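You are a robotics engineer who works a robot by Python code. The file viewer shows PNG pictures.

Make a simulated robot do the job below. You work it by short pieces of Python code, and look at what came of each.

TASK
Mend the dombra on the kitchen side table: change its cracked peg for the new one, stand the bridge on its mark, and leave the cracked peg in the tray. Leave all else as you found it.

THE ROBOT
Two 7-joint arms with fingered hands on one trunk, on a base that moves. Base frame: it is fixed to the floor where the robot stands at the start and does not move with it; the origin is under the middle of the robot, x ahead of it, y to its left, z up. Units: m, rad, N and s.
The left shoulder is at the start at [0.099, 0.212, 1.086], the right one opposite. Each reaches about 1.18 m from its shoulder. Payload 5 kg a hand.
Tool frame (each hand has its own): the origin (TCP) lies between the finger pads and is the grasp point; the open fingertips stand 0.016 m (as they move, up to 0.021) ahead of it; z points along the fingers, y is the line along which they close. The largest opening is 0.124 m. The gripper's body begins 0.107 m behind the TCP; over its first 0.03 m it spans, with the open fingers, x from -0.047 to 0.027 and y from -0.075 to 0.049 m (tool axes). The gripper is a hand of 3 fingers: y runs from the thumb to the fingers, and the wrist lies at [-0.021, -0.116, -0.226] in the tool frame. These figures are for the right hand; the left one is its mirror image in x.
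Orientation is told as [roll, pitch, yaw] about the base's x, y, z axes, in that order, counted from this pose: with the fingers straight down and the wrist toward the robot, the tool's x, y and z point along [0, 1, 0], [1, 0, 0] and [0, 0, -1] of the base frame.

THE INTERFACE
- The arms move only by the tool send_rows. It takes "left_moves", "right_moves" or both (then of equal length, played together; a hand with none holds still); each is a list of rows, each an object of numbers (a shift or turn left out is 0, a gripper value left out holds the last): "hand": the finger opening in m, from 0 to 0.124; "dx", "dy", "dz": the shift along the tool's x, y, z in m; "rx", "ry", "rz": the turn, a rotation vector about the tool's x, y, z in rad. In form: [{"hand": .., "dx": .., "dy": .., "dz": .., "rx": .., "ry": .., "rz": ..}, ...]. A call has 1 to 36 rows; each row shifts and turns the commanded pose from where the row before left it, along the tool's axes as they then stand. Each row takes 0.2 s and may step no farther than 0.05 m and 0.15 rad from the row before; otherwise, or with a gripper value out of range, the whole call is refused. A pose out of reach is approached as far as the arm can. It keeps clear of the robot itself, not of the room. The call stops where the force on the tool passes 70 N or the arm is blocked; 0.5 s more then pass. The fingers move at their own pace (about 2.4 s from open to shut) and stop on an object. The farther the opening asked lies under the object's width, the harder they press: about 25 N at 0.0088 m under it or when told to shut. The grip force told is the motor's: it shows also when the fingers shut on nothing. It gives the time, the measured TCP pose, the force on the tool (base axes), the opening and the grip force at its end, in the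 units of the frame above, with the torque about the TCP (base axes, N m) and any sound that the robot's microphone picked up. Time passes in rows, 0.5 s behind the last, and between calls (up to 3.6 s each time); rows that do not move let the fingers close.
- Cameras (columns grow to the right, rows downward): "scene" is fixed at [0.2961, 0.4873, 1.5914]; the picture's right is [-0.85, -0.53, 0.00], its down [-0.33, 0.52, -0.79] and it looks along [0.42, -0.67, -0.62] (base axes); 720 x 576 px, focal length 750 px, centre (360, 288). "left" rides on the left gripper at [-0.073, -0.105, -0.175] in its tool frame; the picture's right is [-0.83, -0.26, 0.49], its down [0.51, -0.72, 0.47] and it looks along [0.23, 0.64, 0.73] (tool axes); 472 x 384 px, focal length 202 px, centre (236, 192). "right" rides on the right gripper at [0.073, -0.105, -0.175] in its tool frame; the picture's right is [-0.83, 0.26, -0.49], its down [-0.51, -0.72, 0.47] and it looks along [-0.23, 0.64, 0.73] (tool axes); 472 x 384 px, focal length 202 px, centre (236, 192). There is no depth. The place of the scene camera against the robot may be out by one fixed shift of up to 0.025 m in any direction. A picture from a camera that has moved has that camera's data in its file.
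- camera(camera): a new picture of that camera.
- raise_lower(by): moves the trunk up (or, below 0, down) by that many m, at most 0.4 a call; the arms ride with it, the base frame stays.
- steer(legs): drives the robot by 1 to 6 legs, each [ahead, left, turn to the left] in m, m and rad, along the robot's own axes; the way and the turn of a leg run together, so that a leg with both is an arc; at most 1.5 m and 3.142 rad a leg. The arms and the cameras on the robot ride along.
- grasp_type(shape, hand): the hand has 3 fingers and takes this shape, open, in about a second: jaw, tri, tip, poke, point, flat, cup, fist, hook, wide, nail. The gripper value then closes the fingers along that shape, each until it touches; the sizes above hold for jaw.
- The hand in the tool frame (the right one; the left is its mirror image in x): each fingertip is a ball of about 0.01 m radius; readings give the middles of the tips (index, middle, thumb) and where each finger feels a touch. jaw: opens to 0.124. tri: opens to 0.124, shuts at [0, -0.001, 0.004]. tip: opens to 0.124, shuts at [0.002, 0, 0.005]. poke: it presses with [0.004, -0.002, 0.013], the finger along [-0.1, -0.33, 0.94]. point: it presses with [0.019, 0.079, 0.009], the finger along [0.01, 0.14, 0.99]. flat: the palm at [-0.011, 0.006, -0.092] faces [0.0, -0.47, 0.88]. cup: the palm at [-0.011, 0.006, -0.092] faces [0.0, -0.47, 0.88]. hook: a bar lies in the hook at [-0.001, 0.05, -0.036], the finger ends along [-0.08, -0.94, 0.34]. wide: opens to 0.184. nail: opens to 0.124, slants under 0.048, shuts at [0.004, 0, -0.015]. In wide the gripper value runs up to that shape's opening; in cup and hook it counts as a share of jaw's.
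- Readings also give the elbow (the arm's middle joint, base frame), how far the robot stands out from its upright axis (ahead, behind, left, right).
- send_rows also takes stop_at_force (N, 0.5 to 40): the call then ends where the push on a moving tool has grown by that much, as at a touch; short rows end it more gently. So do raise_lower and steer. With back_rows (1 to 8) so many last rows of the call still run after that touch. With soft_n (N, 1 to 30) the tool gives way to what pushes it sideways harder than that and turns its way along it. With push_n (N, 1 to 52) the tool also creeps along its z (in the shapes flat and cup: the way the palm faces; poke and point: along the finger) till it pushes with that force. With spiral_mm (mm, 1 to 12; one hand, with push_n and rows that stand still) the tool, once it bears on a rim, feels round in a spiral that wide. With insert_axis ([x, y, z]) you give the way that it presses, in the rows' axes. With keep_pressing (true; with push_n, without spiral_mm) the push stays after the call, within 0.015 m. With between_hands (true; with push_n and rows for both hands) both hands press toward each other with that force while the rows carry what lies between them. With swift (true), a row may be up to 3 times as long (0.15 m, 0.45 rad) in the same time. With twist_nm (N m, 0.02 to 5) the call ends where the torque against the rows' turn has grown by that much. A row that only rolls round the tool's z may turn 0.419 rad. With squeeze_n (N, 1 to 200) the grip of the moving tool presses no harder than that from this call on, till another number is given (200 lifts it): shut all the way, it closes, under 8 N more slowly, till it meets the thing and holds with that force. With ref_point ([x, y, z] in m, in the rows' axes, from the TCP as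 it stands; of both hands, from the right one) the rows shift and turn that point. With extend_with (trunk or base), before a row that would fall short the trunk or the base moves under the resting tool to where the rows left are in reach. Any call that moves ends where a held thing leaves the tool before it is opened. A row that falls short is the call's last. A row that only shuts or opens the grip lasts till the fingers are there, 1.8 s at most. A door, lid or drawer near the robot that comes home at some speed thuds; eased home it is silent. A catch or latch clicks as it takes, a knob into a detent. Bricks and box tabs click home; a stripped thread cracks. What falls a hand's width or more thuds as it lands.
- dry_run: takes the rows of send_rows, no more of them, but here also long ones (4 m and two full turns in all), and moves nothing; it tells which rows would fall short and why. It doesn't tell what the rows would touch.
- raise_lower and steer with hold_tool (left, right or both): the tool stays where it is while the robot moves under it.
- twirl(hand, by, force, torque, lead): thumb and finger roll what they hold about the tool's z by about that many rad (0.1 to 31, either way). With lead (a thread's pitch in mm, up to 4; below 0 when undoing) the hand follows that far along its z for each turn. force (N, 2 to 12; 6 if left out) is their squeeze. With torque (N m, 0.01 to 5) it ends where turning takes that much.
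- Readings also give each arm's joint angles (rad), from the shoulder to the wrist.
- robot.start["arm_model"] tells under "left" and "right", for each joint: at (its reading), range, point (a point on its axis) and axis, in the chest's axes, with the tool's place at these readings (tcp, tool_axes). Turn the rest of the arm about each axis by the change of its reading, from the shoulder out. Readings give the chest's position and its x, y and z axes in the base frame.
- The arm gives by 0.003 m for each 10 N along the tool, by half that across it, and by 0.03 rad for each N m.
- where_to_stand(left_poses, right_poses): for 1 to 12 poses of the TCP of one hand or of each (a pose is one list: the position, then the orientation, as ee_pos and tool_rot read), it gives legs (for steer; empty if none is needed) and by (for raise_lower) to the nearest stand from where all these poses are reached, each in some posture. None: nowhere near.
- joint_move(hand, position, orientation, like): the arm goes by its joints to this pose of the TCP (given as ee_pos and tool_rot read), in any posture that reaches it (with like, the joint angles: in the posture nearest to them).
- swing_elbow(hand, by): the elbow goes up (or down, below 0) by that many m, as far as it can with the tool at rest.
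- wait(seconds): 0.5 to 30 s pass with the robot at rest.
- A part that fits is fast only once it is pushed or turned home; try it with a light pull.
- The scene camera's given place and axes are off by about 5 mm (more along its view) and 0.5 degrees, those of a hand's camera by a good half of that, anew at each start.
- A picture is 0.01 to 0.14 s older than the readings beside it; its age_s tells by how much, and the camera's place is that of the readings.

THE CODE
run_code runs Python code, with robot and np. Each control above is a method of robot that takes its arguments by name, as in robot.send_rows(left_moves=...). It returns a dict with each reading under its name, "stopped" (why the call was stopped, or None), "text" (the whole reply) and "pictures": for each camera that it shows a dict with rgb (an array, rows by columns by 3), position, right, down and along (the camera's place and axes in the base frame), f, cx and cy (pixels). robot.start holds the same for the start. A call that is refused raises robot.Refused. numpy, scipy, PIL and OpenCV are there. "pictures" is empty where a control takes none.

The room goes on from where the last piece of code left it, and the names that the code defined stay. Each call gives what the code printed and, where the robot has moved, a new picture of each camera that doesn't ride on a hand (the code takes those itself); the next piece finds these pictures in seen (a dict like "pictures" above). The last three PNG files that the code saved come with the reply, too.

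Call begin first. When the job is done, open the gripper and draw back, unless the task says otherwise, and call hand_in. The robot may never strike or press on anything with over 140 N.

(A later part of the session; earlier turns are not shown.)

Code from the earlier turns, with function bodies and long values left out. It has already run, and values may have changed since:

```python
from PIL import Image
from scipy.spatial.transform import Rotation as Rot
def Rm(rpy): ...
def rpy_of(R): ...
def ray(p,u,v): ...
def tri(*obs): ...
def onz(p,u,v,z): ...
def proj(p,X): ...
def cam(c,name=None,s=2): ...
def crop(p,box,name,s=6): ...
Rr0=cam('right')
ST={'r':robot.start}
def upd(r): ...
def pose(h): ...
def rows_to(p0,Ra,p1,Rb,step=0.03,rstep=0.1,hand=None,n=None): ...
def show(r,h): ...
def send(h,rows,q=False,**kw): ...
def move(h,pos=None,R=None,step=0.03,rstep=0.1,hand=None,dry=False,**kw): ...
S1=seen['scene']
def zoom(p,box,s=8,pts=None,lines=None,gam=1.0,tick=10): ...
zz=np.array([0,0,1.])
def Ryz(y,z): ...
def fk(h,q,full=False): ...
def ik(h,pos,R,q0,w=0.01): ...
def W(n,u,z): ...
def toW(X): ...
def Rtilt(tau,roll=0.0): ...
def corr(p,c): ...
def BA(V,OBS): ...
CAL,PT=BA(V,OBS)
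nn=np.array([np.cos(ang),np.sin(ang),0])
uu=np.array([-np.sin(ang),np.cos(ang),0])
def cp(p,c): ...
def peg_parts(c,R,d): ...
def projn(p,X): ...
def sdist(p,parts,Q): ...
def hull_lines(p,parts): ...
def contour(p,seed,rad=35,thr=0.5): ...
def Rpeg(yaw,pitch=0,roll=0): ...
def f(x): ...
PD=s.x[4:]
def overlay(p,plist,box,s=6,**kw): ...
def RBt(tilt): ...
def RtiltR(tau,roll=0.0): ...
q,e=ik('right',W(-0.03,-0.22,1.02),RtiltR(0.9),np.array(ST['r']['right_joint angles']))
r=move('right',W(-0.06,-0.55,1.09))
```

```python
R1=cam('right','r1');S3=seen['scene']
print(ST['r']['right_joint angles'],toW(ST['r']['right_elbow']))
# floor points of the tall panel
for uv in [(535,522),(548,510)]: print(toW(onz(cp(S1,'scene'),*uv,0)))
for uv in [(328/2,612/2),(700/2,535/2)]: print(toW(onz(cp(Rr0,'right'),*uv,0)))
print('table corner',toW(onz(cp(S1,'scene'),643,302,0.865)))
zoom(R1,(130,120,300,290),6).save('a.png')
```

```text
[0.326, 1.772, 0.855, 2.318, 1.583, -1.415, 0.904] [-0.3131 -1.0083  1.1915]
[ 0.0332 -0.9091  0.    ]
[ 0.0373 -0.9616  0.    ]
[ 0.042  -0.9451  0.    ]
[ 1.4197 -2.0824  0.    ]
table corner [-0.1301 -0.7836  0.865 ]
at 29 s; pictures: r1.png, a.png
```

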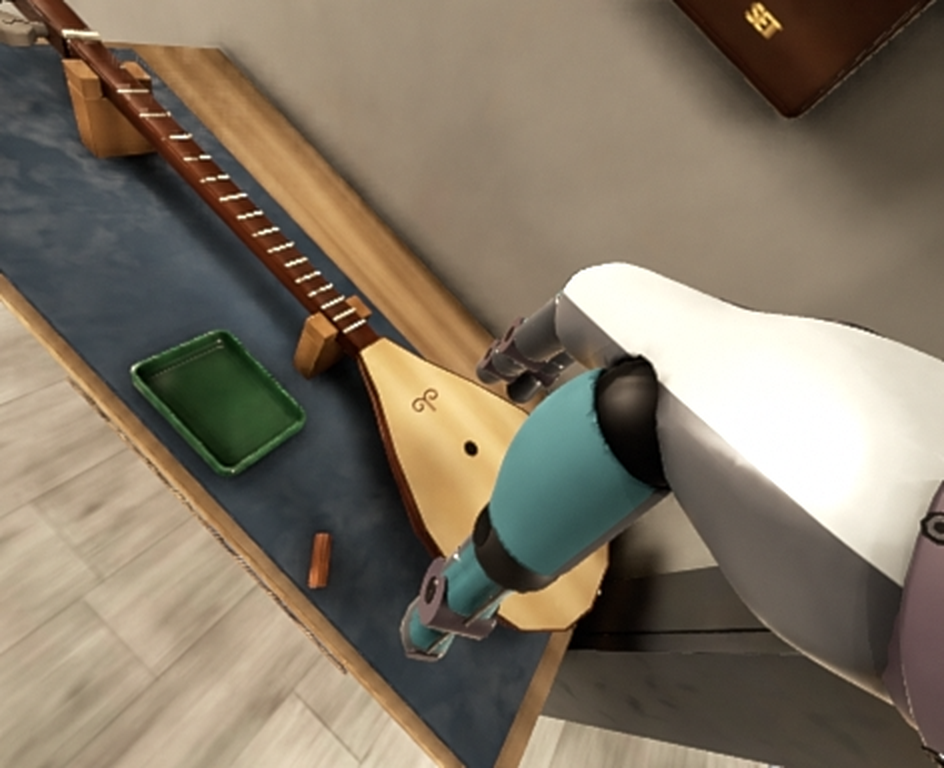

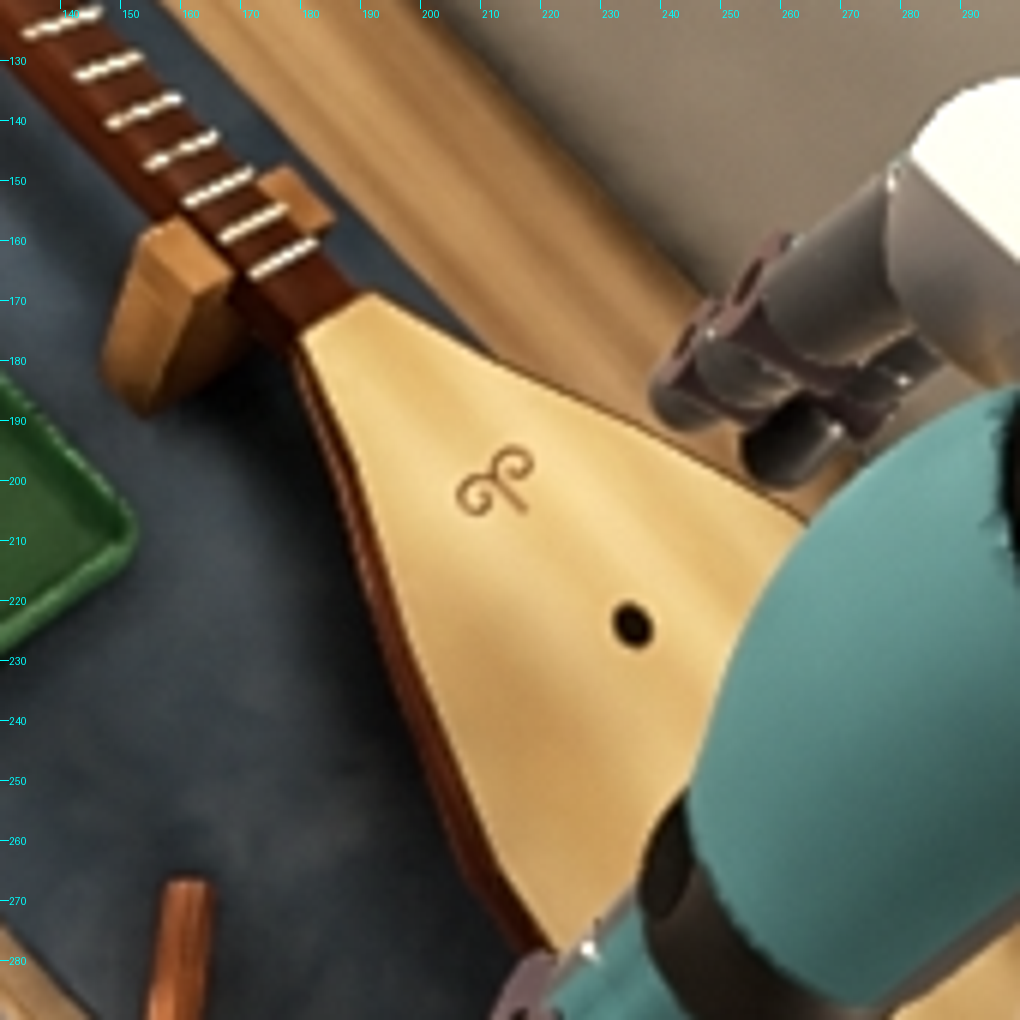

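```python
Rmid=Rot.from_rotvec(Rot.from_matrix(RtiltR(0.9)@pose('right')[1].T).as_rotvec()*0.5).as_matrix()@pose('right')[1]
r=move('right',W(-0.06,-0.38,1.06),Rmid);print(r['right_joint angles'],toW(r['right_elbow']));R2=cam('right')
r=move('right',W(-0.04,-0.24,1.0),RtiltR(0.9));print(r['right_joint angles'],toW(r['right_elbow']));R3=cam('right','r3')
Image.fromarray(R2['rgb']).resize((944,768),Image.LANCZOS).save('r2.png')
print(toW(r['left_ee_pos']))
```

```text
t 31.2 stop None | right [0.614, -0.1757, 1.0604] [-0.45, -0.141, 0.609] F [0.3, 0.0, -0.3] T [0.0, 0.0, 0.01] w 0.1237 g 0.2
[0.124, 2.183, 0.888, 2.426, 1.218, -1.035, 0.829] [-0.2406 -0.8882  1.3325]
t 33.2 stop None | right [0.6831, -0.0507, 1.0009] [-0.903, -0.003, 1.207] F [0.2, 0.0, -0.3] T [-0.02, -0.02, -0.01] w 0.1238 g 0.0
[-0.19, 2.436, 0.97, 2.379, 0.698, -0.909, 0.602] [-0.1491 -0.7576  1.3218]
[-0.079   0.0027  1.0403]
at 33 s; pictures: scene, r3.png, r2.png
```

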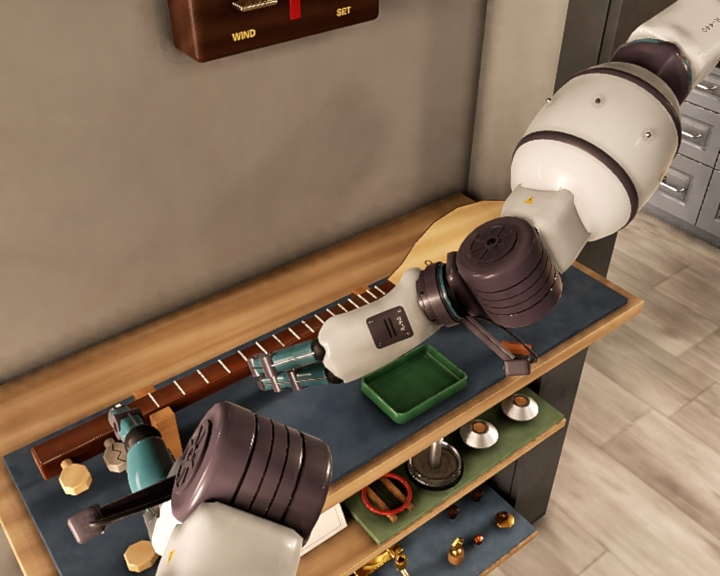

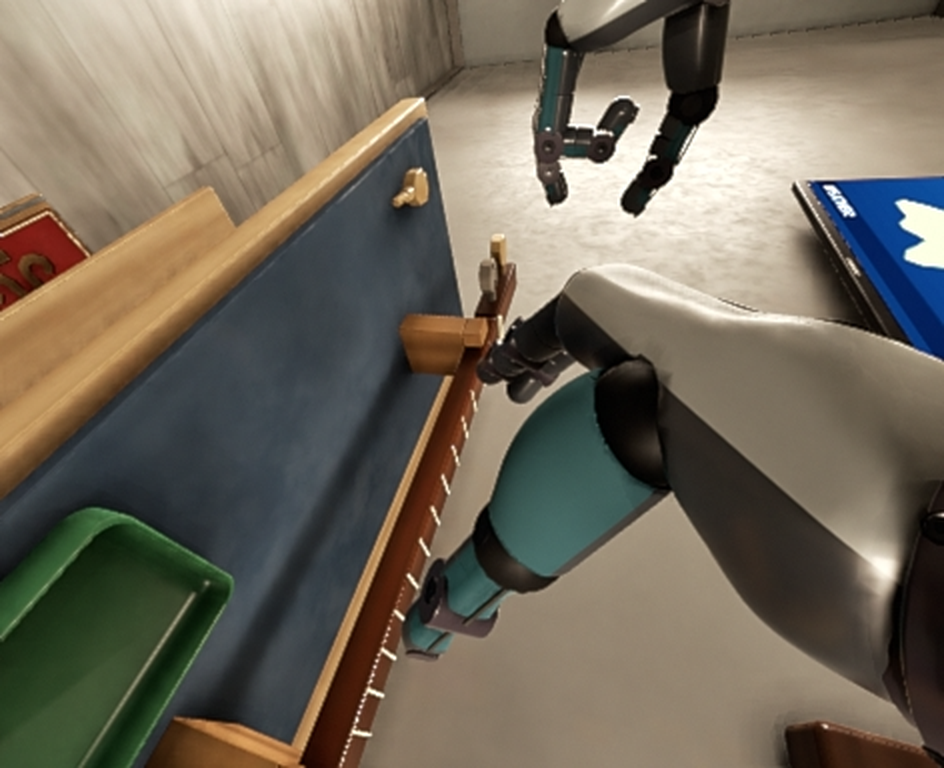

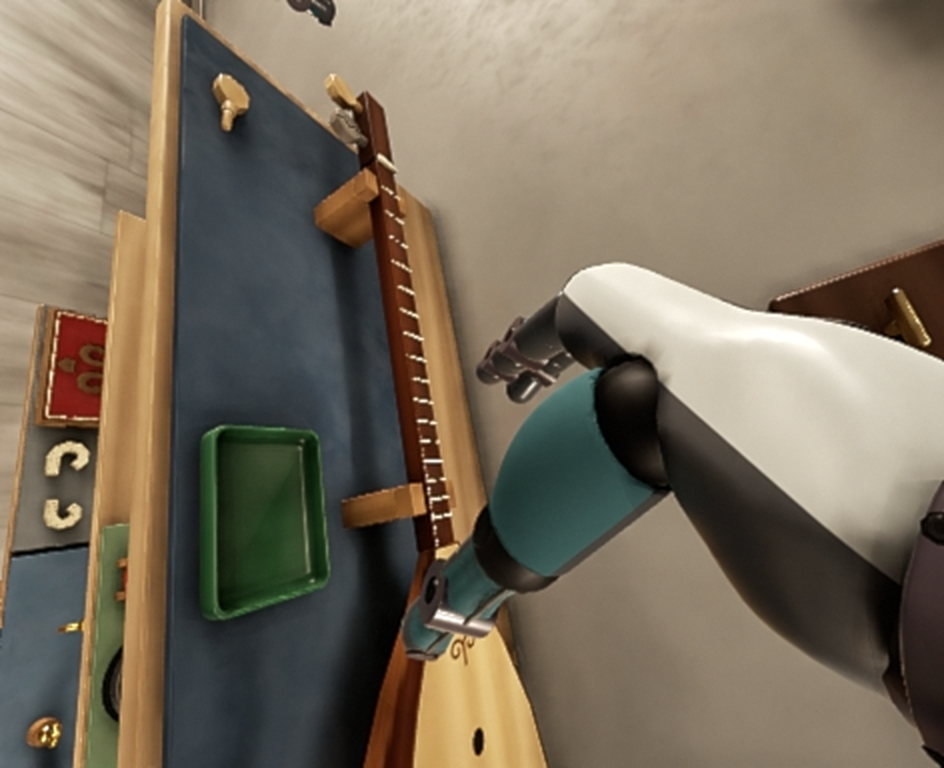

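```python
def ontool(p,u,v,h='left',x=0.0,ax=0):
    P,R=pose(h);o,d=ray(p,u,v);o=R.T@(o-P);d=R.T@d
    return (o+d*(x-o[ax])/d[ax]).round(4)
c=cp(R3,'right')
for uv in [(546,40),(550,10),(541,100),(534,148),(540,178),(552,204),(565,200),(628,212),(620,200),(720,95)]:
    print(uv,ontool(c,uv[0]/2,uv[1]/2,x=0.0),ontool(c,uv[0]/2,uv[1]/2,x=0.013))
P,R=pose('left');tips=[P+R@np.array(t) for t in ST['r']['left_fingertips']]
zoom(c,(185,0,370,200),5,pts=tips+[PT['cc'],PT['gc'],PT['nc'],PT['rp'],PT['rm'],PT['ntip']]).save('a.png')
```

```text
(546, 40) [ 0.      0.049  -0.0941] [ 0.013   0.0475 -0.096 ]
(550, 10) [ 0.      0.0486 -0.1086] [ 0.013   0.0471 -0.11  ]
(541, 100) [ 0.      0.0478 -0.0609] [ 0.013   0.0463 -0.0641]
(534, 148) [ 0.      0.0489 -0.0294] [ 0.013   0.0474 -0.0338]
(540, 178) [ 0.      0.0413 -0.0079] [ 0.013   0.0401 -0.013 ]
(552, 204) [0.     0.0285 0.0118] [0.013  0.0277 0.0059]
(565, 200) [0.     0.0184 0.0072] [0.013  0.018  0.0015]
(628, 212) [ 0.     -0.0336  0.0106] [ 0.013  -0.032   0.0048]
(620, 200) [ 0.     -0.0248  0.0019] [ 0.013  -0.0235 -0.0036]
(720, 95) [ 0.     -0.068  -0.0717] [ 0.013  -0.0651 -0.0745]
at 33 s; pictures: a.png
```

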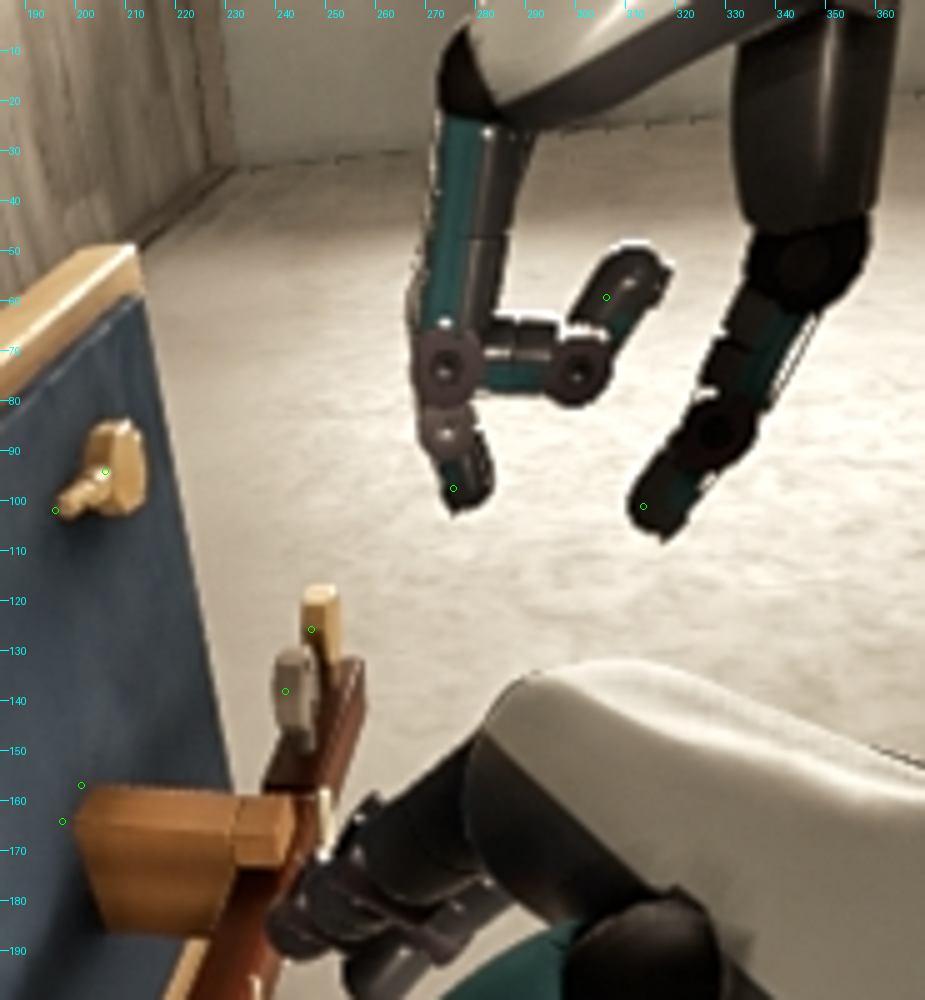

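```python
RB=RBt(0.05)
r=move('left',W(-0.05,0,0.99),RB,hand=0.035)
r=move('left',W(-0.05,0,0.944),RB,step=0.01,stop_at_force=4)
print(toW(r['left_ee_pos']),r['left_fingertips'])
L7=cam('left');R4=cam('right')
PD2=PD.copy()
def tipsW(h):
    P,R=pose(h);return [P+R@np.array(t) for t in ST['r'][h+'_fingertips']]
zoom(cp(L7,'left'),(190,150,350,310),6,pts=tipsW('left')+[PT[k] for k in('cc','gc','nut','htf','hbf','htb','rp','matb')]).save('a.png')
zoom(cp(R4,'right'),(185,50,305,200),6,pts=tipsW('left')+[PT['cc'],PT['gc'],PT['nc'],PT['rp'],PT['rm'],PT['ntip']]).save('b.png')
```

```text
t 34.0 stop None | left [0.7546, 0.1768, 0.9887] [-0.03, 1.52, 2.757] F [-0.2, -0.4, -0.7] T [-0.02, -0.01, 0.01] w 0.0338 g 0.1
t 36.1 stop None | left [0.7573, 0.1775, 0.9458] [-0.016, 1.517, 2.762] F [-0.2, -0.3, 0.6] T [-0.02, 0.02, 0.0] w 0.0316 g 0.1
[-4.950e-02  1.000e-04  9.458e-01] [[-0.0029, 0.0265, 0.0055], [0.0135, -0.004, -0.0565], [0.0006, -0.0281, 0.0048]]
at 36 s; pictures: scene, a.png, b.png
```

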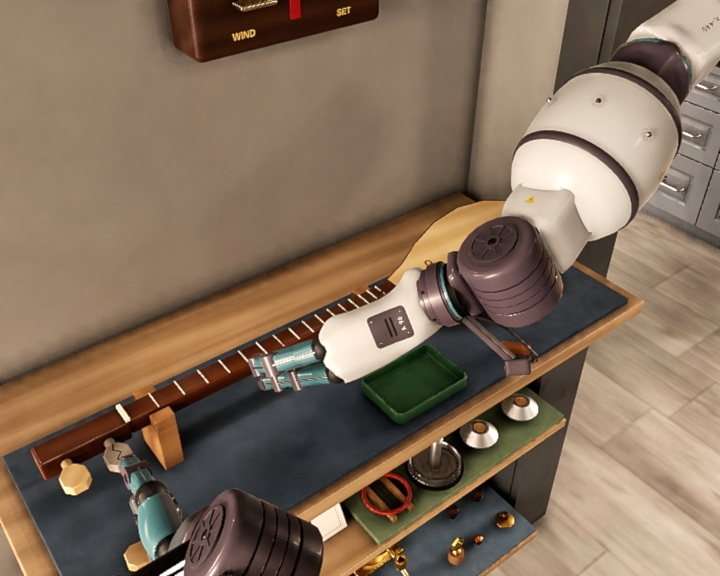

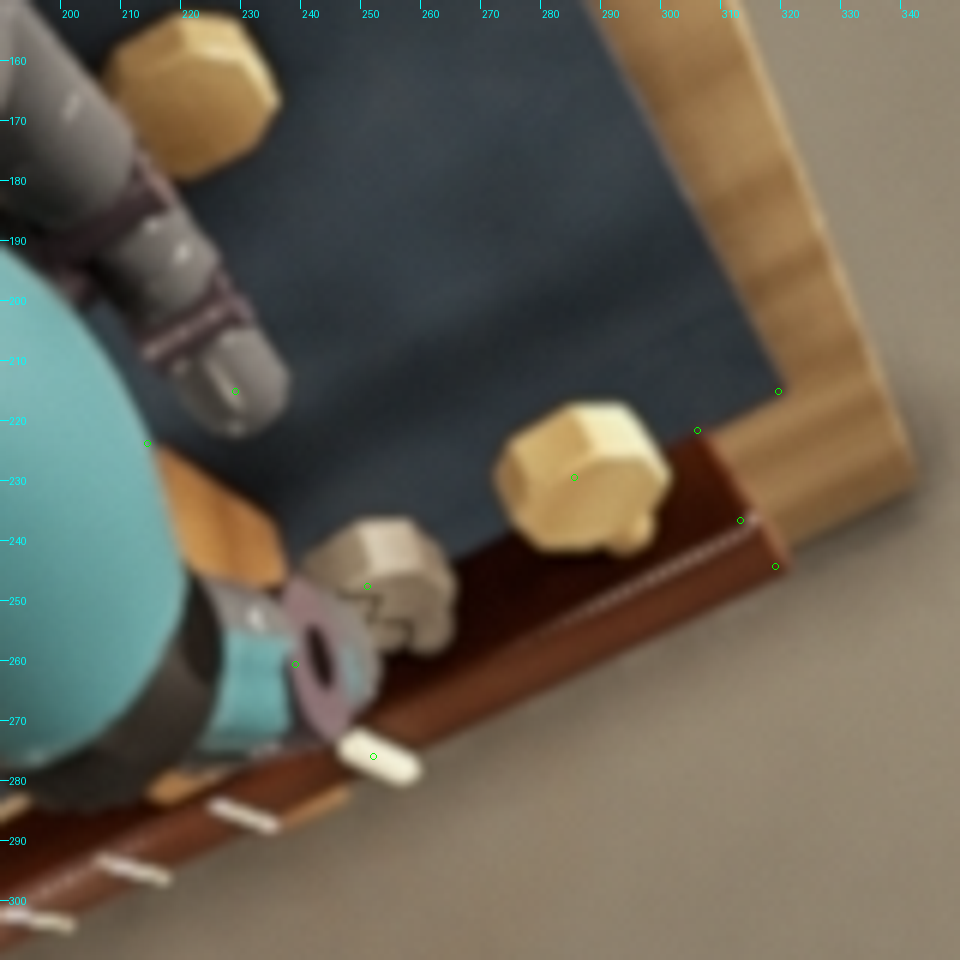

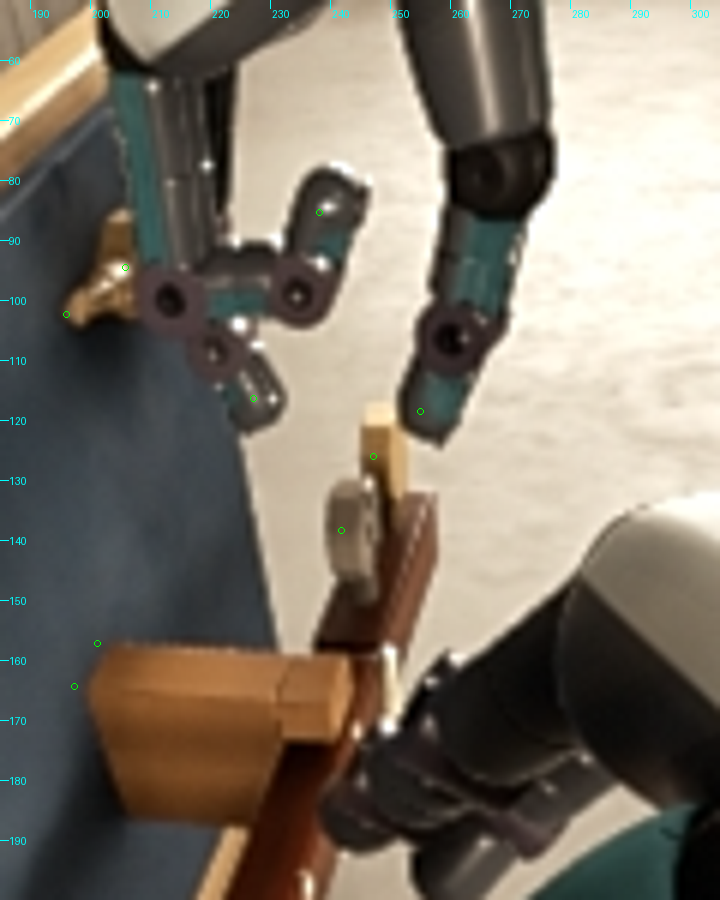

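```python
def go(h,pos,R=None,tol=0.0005,**kw):
    r=move(h,pos,R,q=True,**kw)
    for i in range(2):
        if r['stopped']: break
        P,Rr=pose(h)
        Rb=Rr if R is None else (Rm(R) if np.shape(R)==(3,) else R)
        if np.linalg.norm(P-pos)<tol and Rot.from_matrix(Rr.T@Rb).magnitude()<0.005: break
        k2={k:v for k,v in kw.items() if k in('stop_at_force',)}
        r=send(h,rows_to(P,Rr,np.array(pos),Rb)+[{}],q=True,**k2)
    print(h,'W',toW(r[h+'_ee_pos']),end=' ');show(r,h);return r
r=go('left',W(-0.005,-0.001,0.9445),RB,step=0.01,stop_at_force=3)
L8=cam('left');R5=cam('right')
r=send('left',[{'hand':0.0},{},{},{}],squeeze_n=15)
print(r['text'])
L9=cam('left');R6=cam('right')
def side(ims,name):
    w=sum(i.width for i in ims);h=max(i.height for i in ims);o=Image.new('RGB',(w,h));x=0
    for i in ims: o.paste(i,(x,0));x+=i.width
    o.save(name+'.png')
side([zoom(L8,(190,170,320,290),5),zoom(L9,(190,170,320,290),5)],'a')
side([zoom(R5,(195,90,285,195),6),zoom(R6,(195,90,285,195),6)],'b')
```

```text
left W [-0.0047 -0.001   0.9448] t 38.4 stop None | left [0.7989, 0.1607, 0.9448] [-0.023, 1.518, 2.756] F [0.2, 0.1, 0.1] T [0.0, -0.02, 0.03] w 0.0316 g 0.1
t 40.7 stop None | left [0.7995, 0.1597, 0.9433] [-0.023, 1.518, 2.756] F [0.7, -0.2, 0.2] T [0.01, -0.03, 0.01] w 0.0055 g 15.2
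    left_mean force [-0.12, -0.34, -0.14]
    left_touch [[-0.0019, 0.0049, 0.005], None, [0.0006, -0.0063, 0.0043]]
    right_mean force [0.0, 0.07, -0.02]
time_s: 40.7
left_ee_pos: [0.7995, 0.1597, 0.9433]
left_tool_rot: [-0.023, 1.518, 2.756]
left_force: [0.7, -0.2, 0.2]
left_mean force: [-0.12, -0.34, -0.14]
left_wrist_torque: [0.01, -0.03, 0.01]
left_width: 0.0055
left_gripper_force: 15.2
left_shape: tip
left_fingertips: [[-0.0033, 0.0116, 0.0047], [0.0127, -0.0052, -0.0694], [0.0011, -0.0142, 0.0032]]
left_touch: [[-0.0019, 0.0049, 0.005], -, [0.0006, -0.0063, 0.0043]]
left_joint angles: [1.857, 1.009, -1.192, 2.187, 0.833, -1.124, -2.276]
left_elbow: [0.3695, 0.5976, 1.0014]
right_ee_pos: [0.6828, -0.0511, 1.0009]
right_tool_rot: [-0.903, -0.004, 1.207]
right_force: [-0.3, -0.8, -0.2]
right_mean force: [0.0, 0.07, -0.02]
right_wrist_torque: [-0.01, 0.0, -0.02]
right_width: 0.1238
right_gripper_force: 0.0
right_shape: jaw
right_fingertips: [[0.0097, 0.0704, 0.0049], [-0.0159, 0.0721, 0.0046], [0.0001, -0.0724, 0.0021]]
right_joint angles: [-0.199, 2.436, 0.967, 2.379, 0.688, -0.909, 0.607]
right_elbow: [0.3983, -0.4997, 1.3277]
left joints allow a turn about the tool's z of: [2.269, -5.76]
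trunk travel left (down, up): [-0.271, 0.293]
robot x, y, heading: [0.0009, -0.001, 0.001]
stands out: [0.821, 0.297, 0.684, 0.591]
chest position: [0.0831, -0.0003, 1.0959]
chest axes: [[0.8063, 0.0001, -0.5915], [0.0, 1.0, 0.0001], [0.5915, -0.0001, 0.8063]]
at 41 s; pictures: scene, a.png, b.png
```

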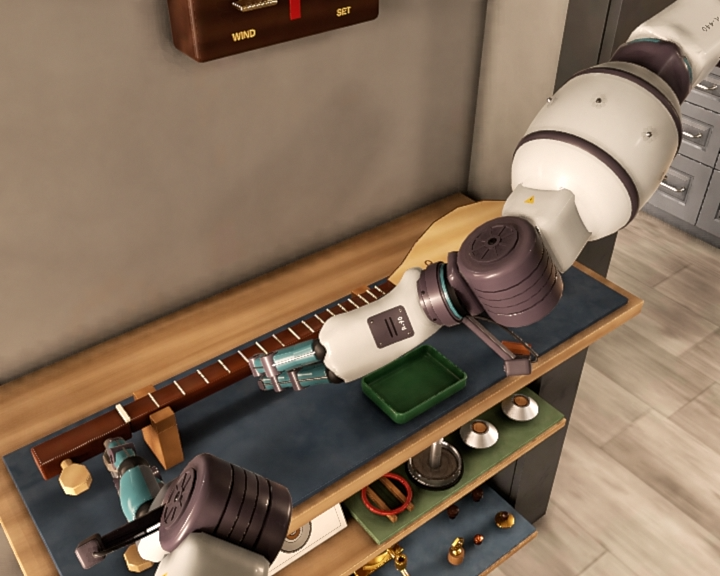

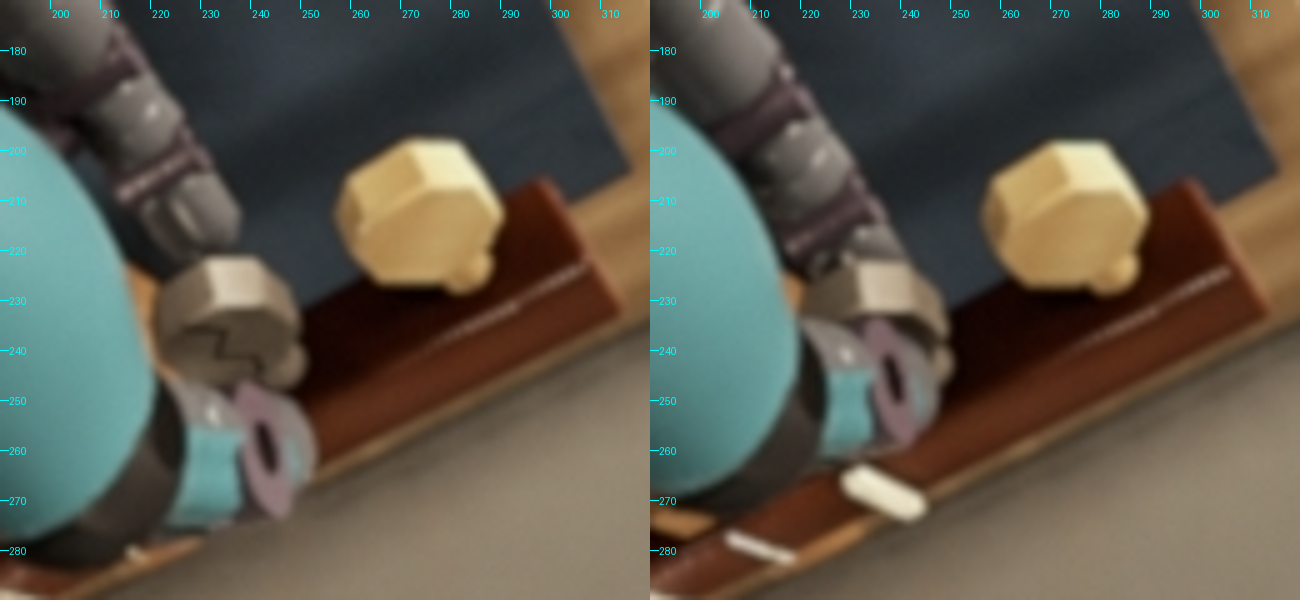

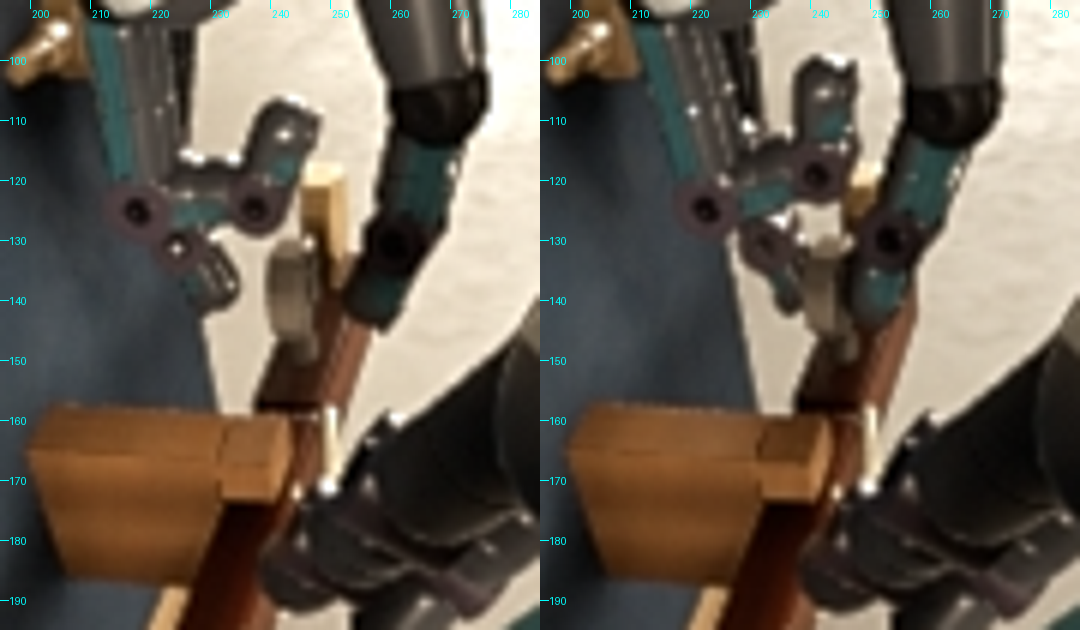

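```python
def brief(r,h):
    print('t',r['time_s'],r['stopped'],'W',toW(r[h+'_ee_pos']),'Fnuz',np.round([np.dot(r.get(h+'_mean force',r[h+'_force']),a) for a in(nn,uu,zz)],1),'Tnuz',np.round([np.dot(r[h+'_wrist_torque'],a) for a in(nn,uu,zz)],2),'w',r[h+'_width'],'g',r[h+'_gripper_force'],r.get(h+'_touch'),[ (k,r[k]) for k in r if 'sound' in k or 'hear' in k])
def shift(h,d,n=1,still=3,**kw):
    P,R=pose(h);v=R.T@np.array(d)/n
    r=send(h,[dict(dx=float(v[0]),dy=float(v[1]),dz=float(v[2])) for i in range(n)]+[{} for i in range(still)],q=True,**kw);brief(r,h);return r
GRIP0=pose('left')
for i in range(4):
    r=shift('left',-0.001*nn,1,stop_at_force=5)
    if r['stopped'] or abs(np.dot(r.get('left_mean force',r['left_force']),nn))>3.5: break
L10=cam('left');R7=cam('right');S4=cam('scene')
side([zoom(L9,(190,170,320,290),5),zoom(L10,(190,170,320,290),5)],'a')
side([zoom(R6,(195,90,285,195),6),zoom(R7,(195,90,285,195),6)],'b')
side([zoom(seen['scene'],(20,380,200,500),4),zoom(S4,(20,380,200,500),4)],'c')
```

```text
t 41.7 None W [-0.0067 -0.0016  0.9442] Fnuz [ 0.9 -0.4  0.5] Tnuz [-0.01 -0.    0.02] w 0.0051 g 15.1 [[-0.0019, 0.0041, 0.006], None, [0.0, -0.0064, 0.0038]] []
t 42.8 None W [-0.0069 -0.0016  0.9441] Fnuz [ 2.6 -0.6  0.4] Tnuz [0.02 0.02 0.  ] w 0.0051 g 14.9 [[-0.0021, 0.0045, 0.0049], None, [0.0002, -0.0065, 0.0035]] []
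t 43.8 None W [-0.0071 -0.0017  0.944 ] Fnuz [ 4.3 -1.   0.3] Tnuz [-0.02  0.02 -0.04] w 0.005 g 15.2 [[-0.0026, 0.0052, 0.0056], None, [-0.001, -0.0061, 0.0041]] []
at 44 s; pictures: scene, a.png, b.png, c.png
```

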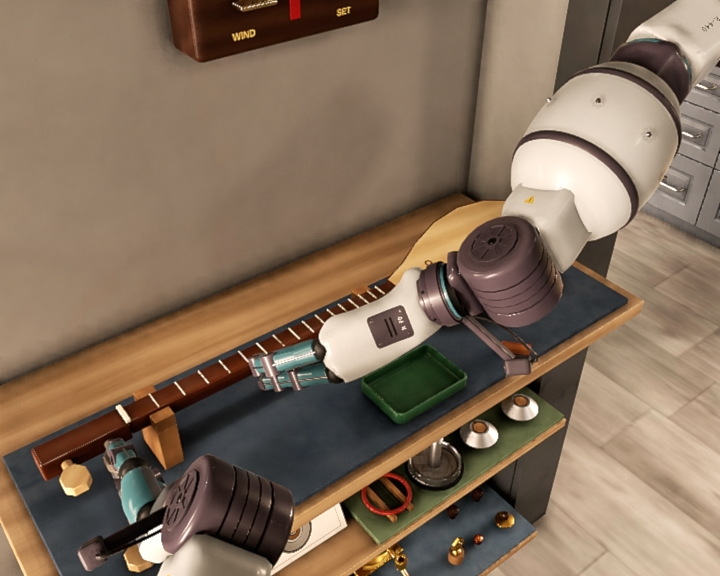

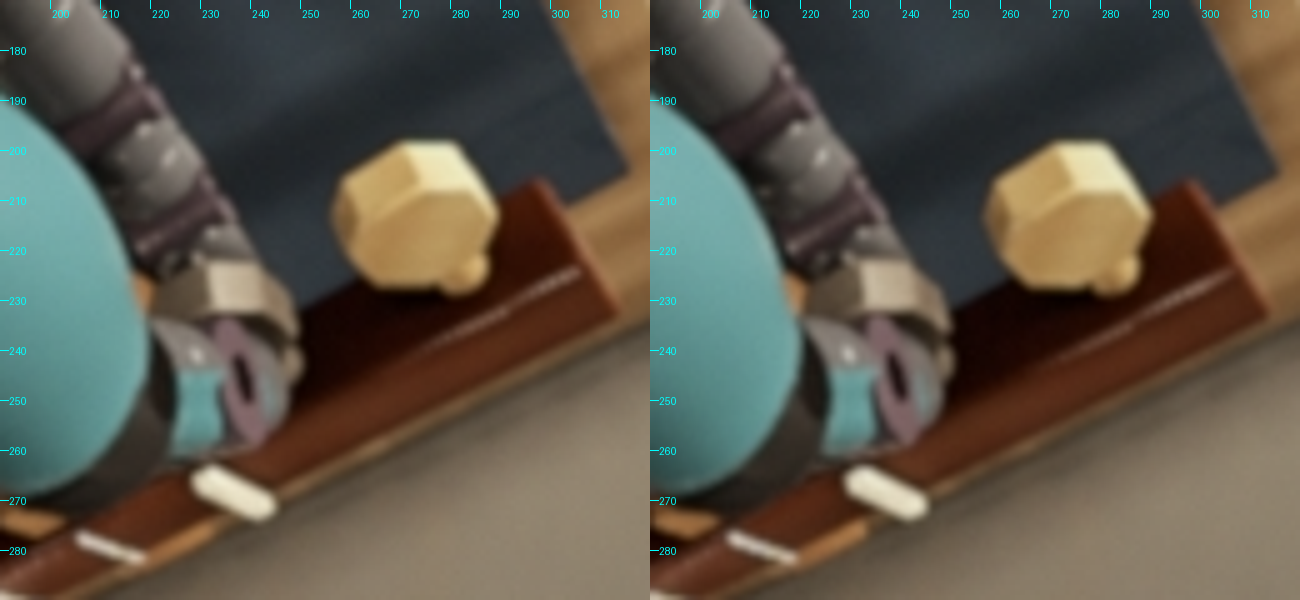

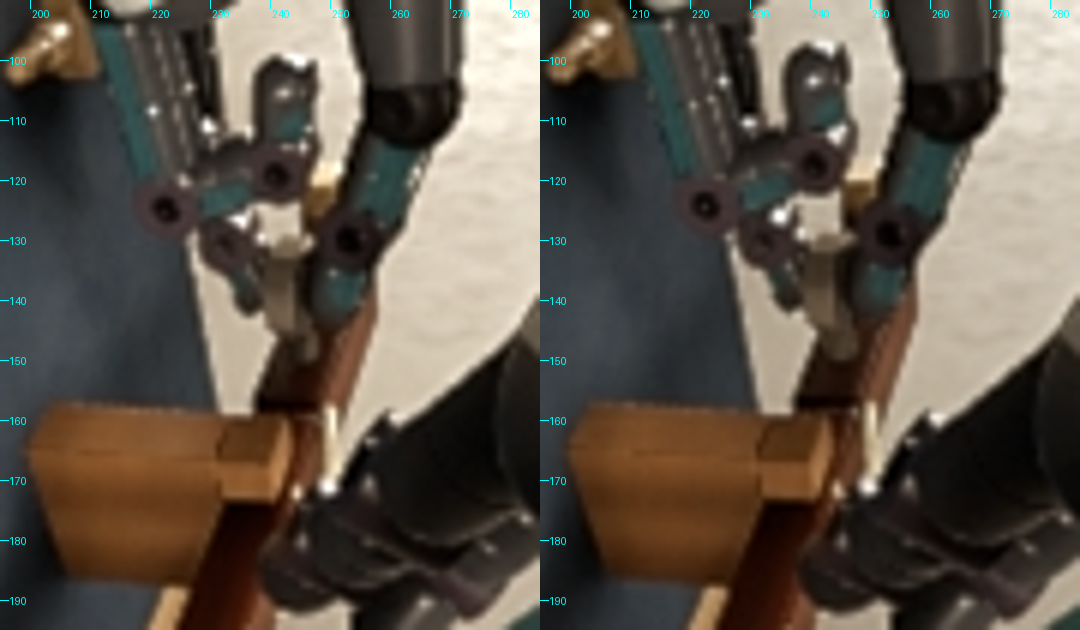

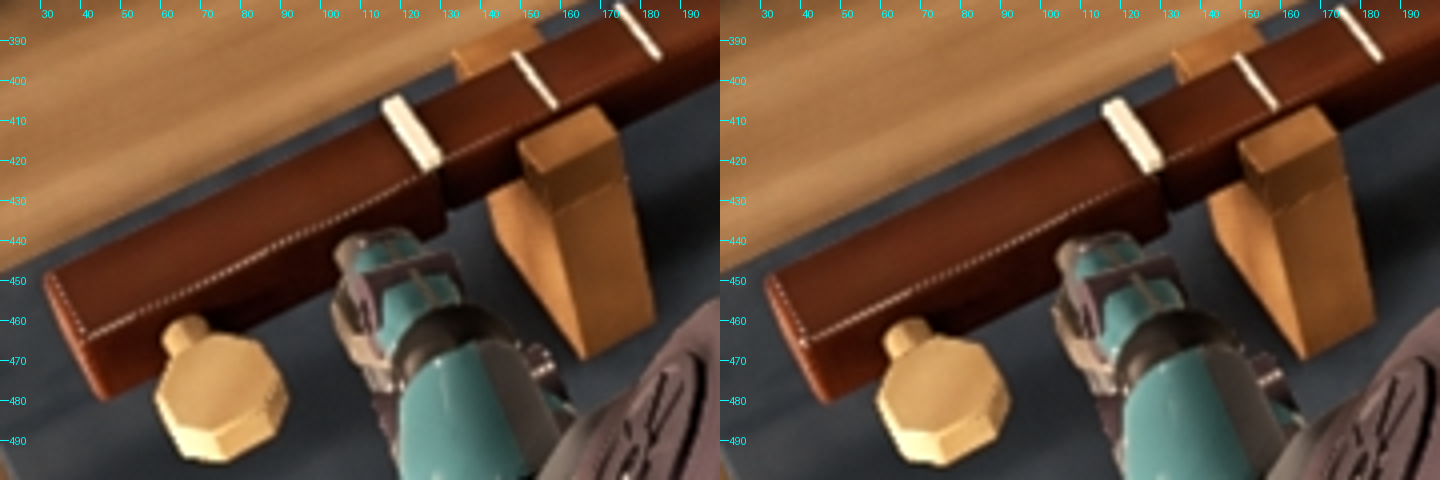

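```python
r=send('left',[{'hand':0.0},{},{}],squeeze_n=25,q=True);brief(r,'left')
for i in range(6):
    r=shift('left',-0.001*nn,1,stop_at_force=5)
    F=np.dot(r.get('left_mean force',r['left_force']),nn)
    if r['stopped'] or F>10.5: break
L10=cam('left');R7=cam('right');S5=cam('scene')
side([zoom(L9,(190,170,320,290),5),zoom(L10,(190,170,320,290),5)],'a')
side([zoom(R6,(195,90,285,195),6),zoom(R7,(195,90,285,195),6)],'b')
side([zoom(S4,(20,380,200,500),4),zoom(S5,(20,380,200,500),4)],'c')
```

```text
t 44.8 None W [-6.500e-03 -3.000e-04  9.451e-01] Fnuz [ 2.7 -0.3  0.5] Tnuz [-0.01 -0.    0.04] w 0.0036 g 25.0 [[-0.0034, 0.0045, 0.005], None, [0.0004, -0.0064, 0.004]] []
t 45.9 None W [-6.50e-03 -4.00e-04  9.45e-01] Fnuz [3.3 0.4 0.6] Tnuz [ 0.02 -0.02  0.03] w 0.0036 g 24.3 [[-0.0027, 0.0046, 0.0051], None, [-0.0011, -0.0054, 0.0039]] []
t 46.9 None W [-0.0064 -0.0014  0.9442] Fnuz [ 4.9 -0.2  0.5] Tnuz [0.01 0.04 0.01] w 0.0038 g 25.0 [[-0.0039, 0.0051, 0.0048], None, [-0.0021, -0.007, 0.0048]] []
t 47.9 None W [-0.0069 -0.0013  0.9441] Fnuz [ 6.  -0.8  0.2] Tnuz [ 0.    0.   -0.05] w 0.0038 g 24.8 [[-0.0045, 0.0054, 0.0051], None, [-0.0018, -0.0066, 0.0049]] []
t 48.9 None W [-0.0086 -0.0011  0.9445] Fnuz [ 6.2 -1.3  0.8] Tnuz [ 0.01 -0.02 -0.03] w 0.0038 g 24.8 [[-0.0039, 0.0057, 0.0054], None, [-0.002, -0.007, 0.004]] []
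t 50.0 None W [-0.0115 -0.0016  0.9448] Fnuz [ 5.3 -1.5  0.6] Tnuz [ 0.   -0.01 -0.02] w 0.0037 g 25.4 [[-0.0038, 0.0046, 0.005], None, [-0.001, -0.0068, 0.0044]] []
t 51.1 None W [-0.0124 -0.0015  0.9444] Fnuz [ 2.7 -0.7 -0.1] Tnuz [-0.01  0.04 -0.04] w 0.0037 g 24.7 [[-0.0038, 0.0051, 0.0055], None, [-0.0023, -0.0071, 0.0042]] []
at 51 s; pictures: scene, a.png, b.png, c.png
```

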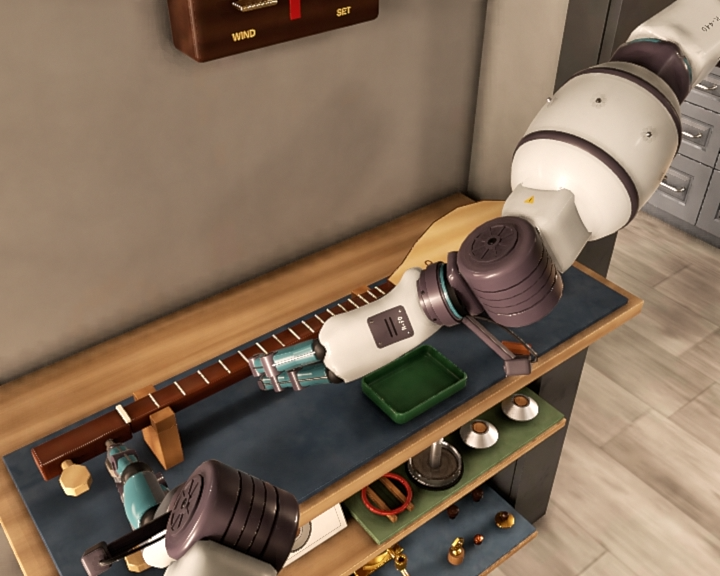

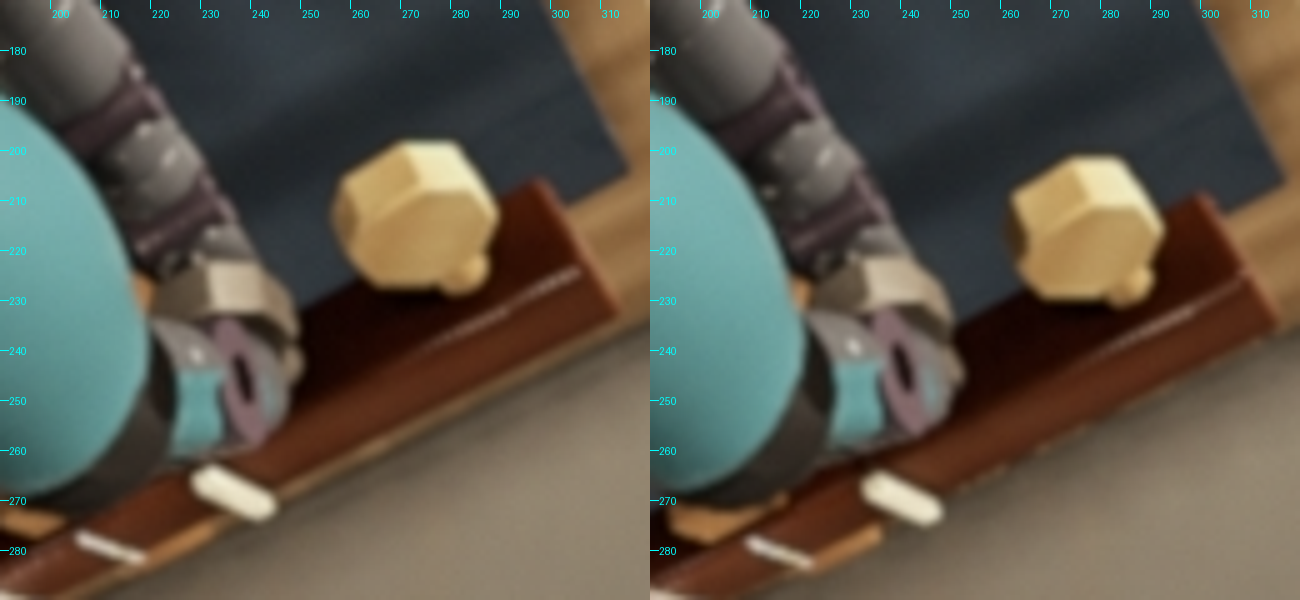

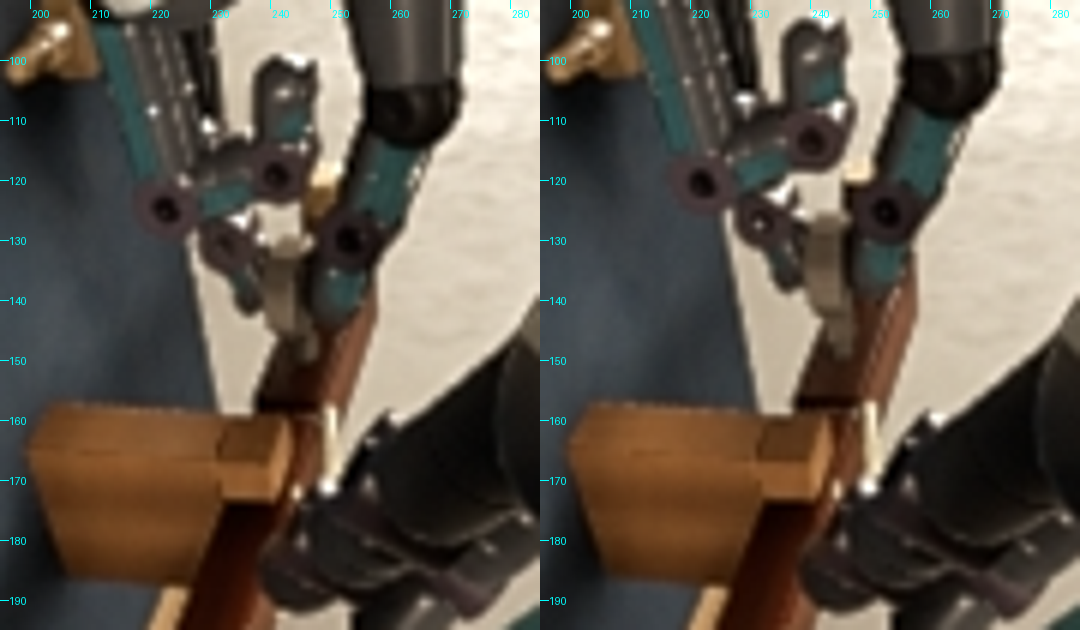

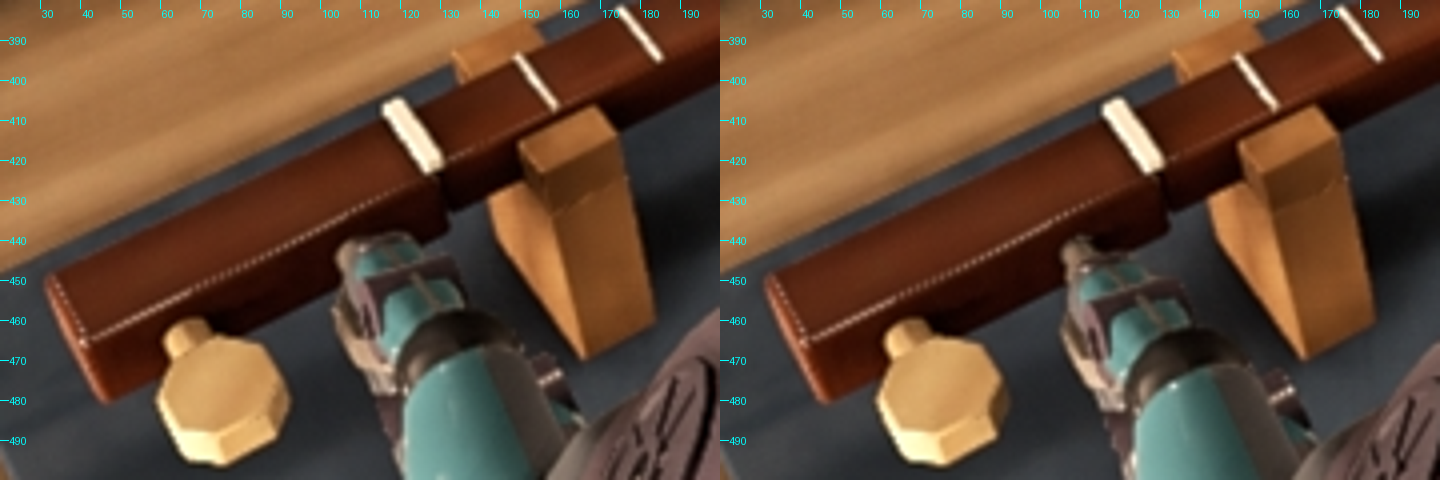

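```python
r=shift('left',-0.003*nn+0.0007*uu,3,stop_at_force=6)
for i in range(4):
    r=shift('left',-0.004*nn,3,stop_at_force=6)
    if r['stopped']: break
L11=cam('left');R8=cam('right');S6=cam('scene')
side([zoom(L11,(190,170,320,290),6,gam=0.6),zoom(R8,(195,80,285,195),6,gam=0.7)],'a')
zoom(S6,(50,400,170,520),7,gam=0.6).save('c.png')
```

```text
t 52.5 None W [-1.490e-02 -9.000e-04  9.447e-01] Fnuz [ 2.9 -1.3  0.4] Tnuz [ 0.02 -0.   -0.07] w 0.0037 g 25.3 [[-0.0046, 0.005, 0.0048], None, [-0.0017, -0.007, 0.0042]] []
t 53.9 None W [-0.0197  0.      0.9433] Fnuz [ 0.1 -0.9  0.6] Tnuz [ 0.   -0.01 -0.05] w 0.0038 g 25.0 [[-0.0043, 0.0056, 0.0046], None, [-0.0022, -0.0064, 0.0042]] [('heard', 'pop')]
t 55.3 None W [-0.024  -0.0011  0.9445] Fnuz [0.1 0.  0.3] Tnuz [0.01 0.01 0.03] w 0.0038 g 25.0 [[-0.0034, 0.0053, 0.0054], None, [-0.0017, -0.0057, 0.004]] []
t 56.7 None W [-2.98e-02 -5.00e-04  9.44e-01] Fnuz [-0.2 -0.5 -0. ] Tnuz [-0.01 -0.01  0.  ] w 0.0038 g 24.5 [[-0.0037, 0.0058, 0.0051], None, [-0.0017, -0.006, 0.0035]] []
t 58.1 None W [-3.260e-02 -4.000e-04  9.444e-01] Fnuz [-0.4 -0.   0. ] Tnuz [-0.01 -0.01  0.02] w 0.0038 g 25.4 [[-0.0042, 0.0059, 0.005], None, [-0.0014, -0.0055, 0.0039]] []
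at 58 s; pictures: scene, a.png, c.png
```

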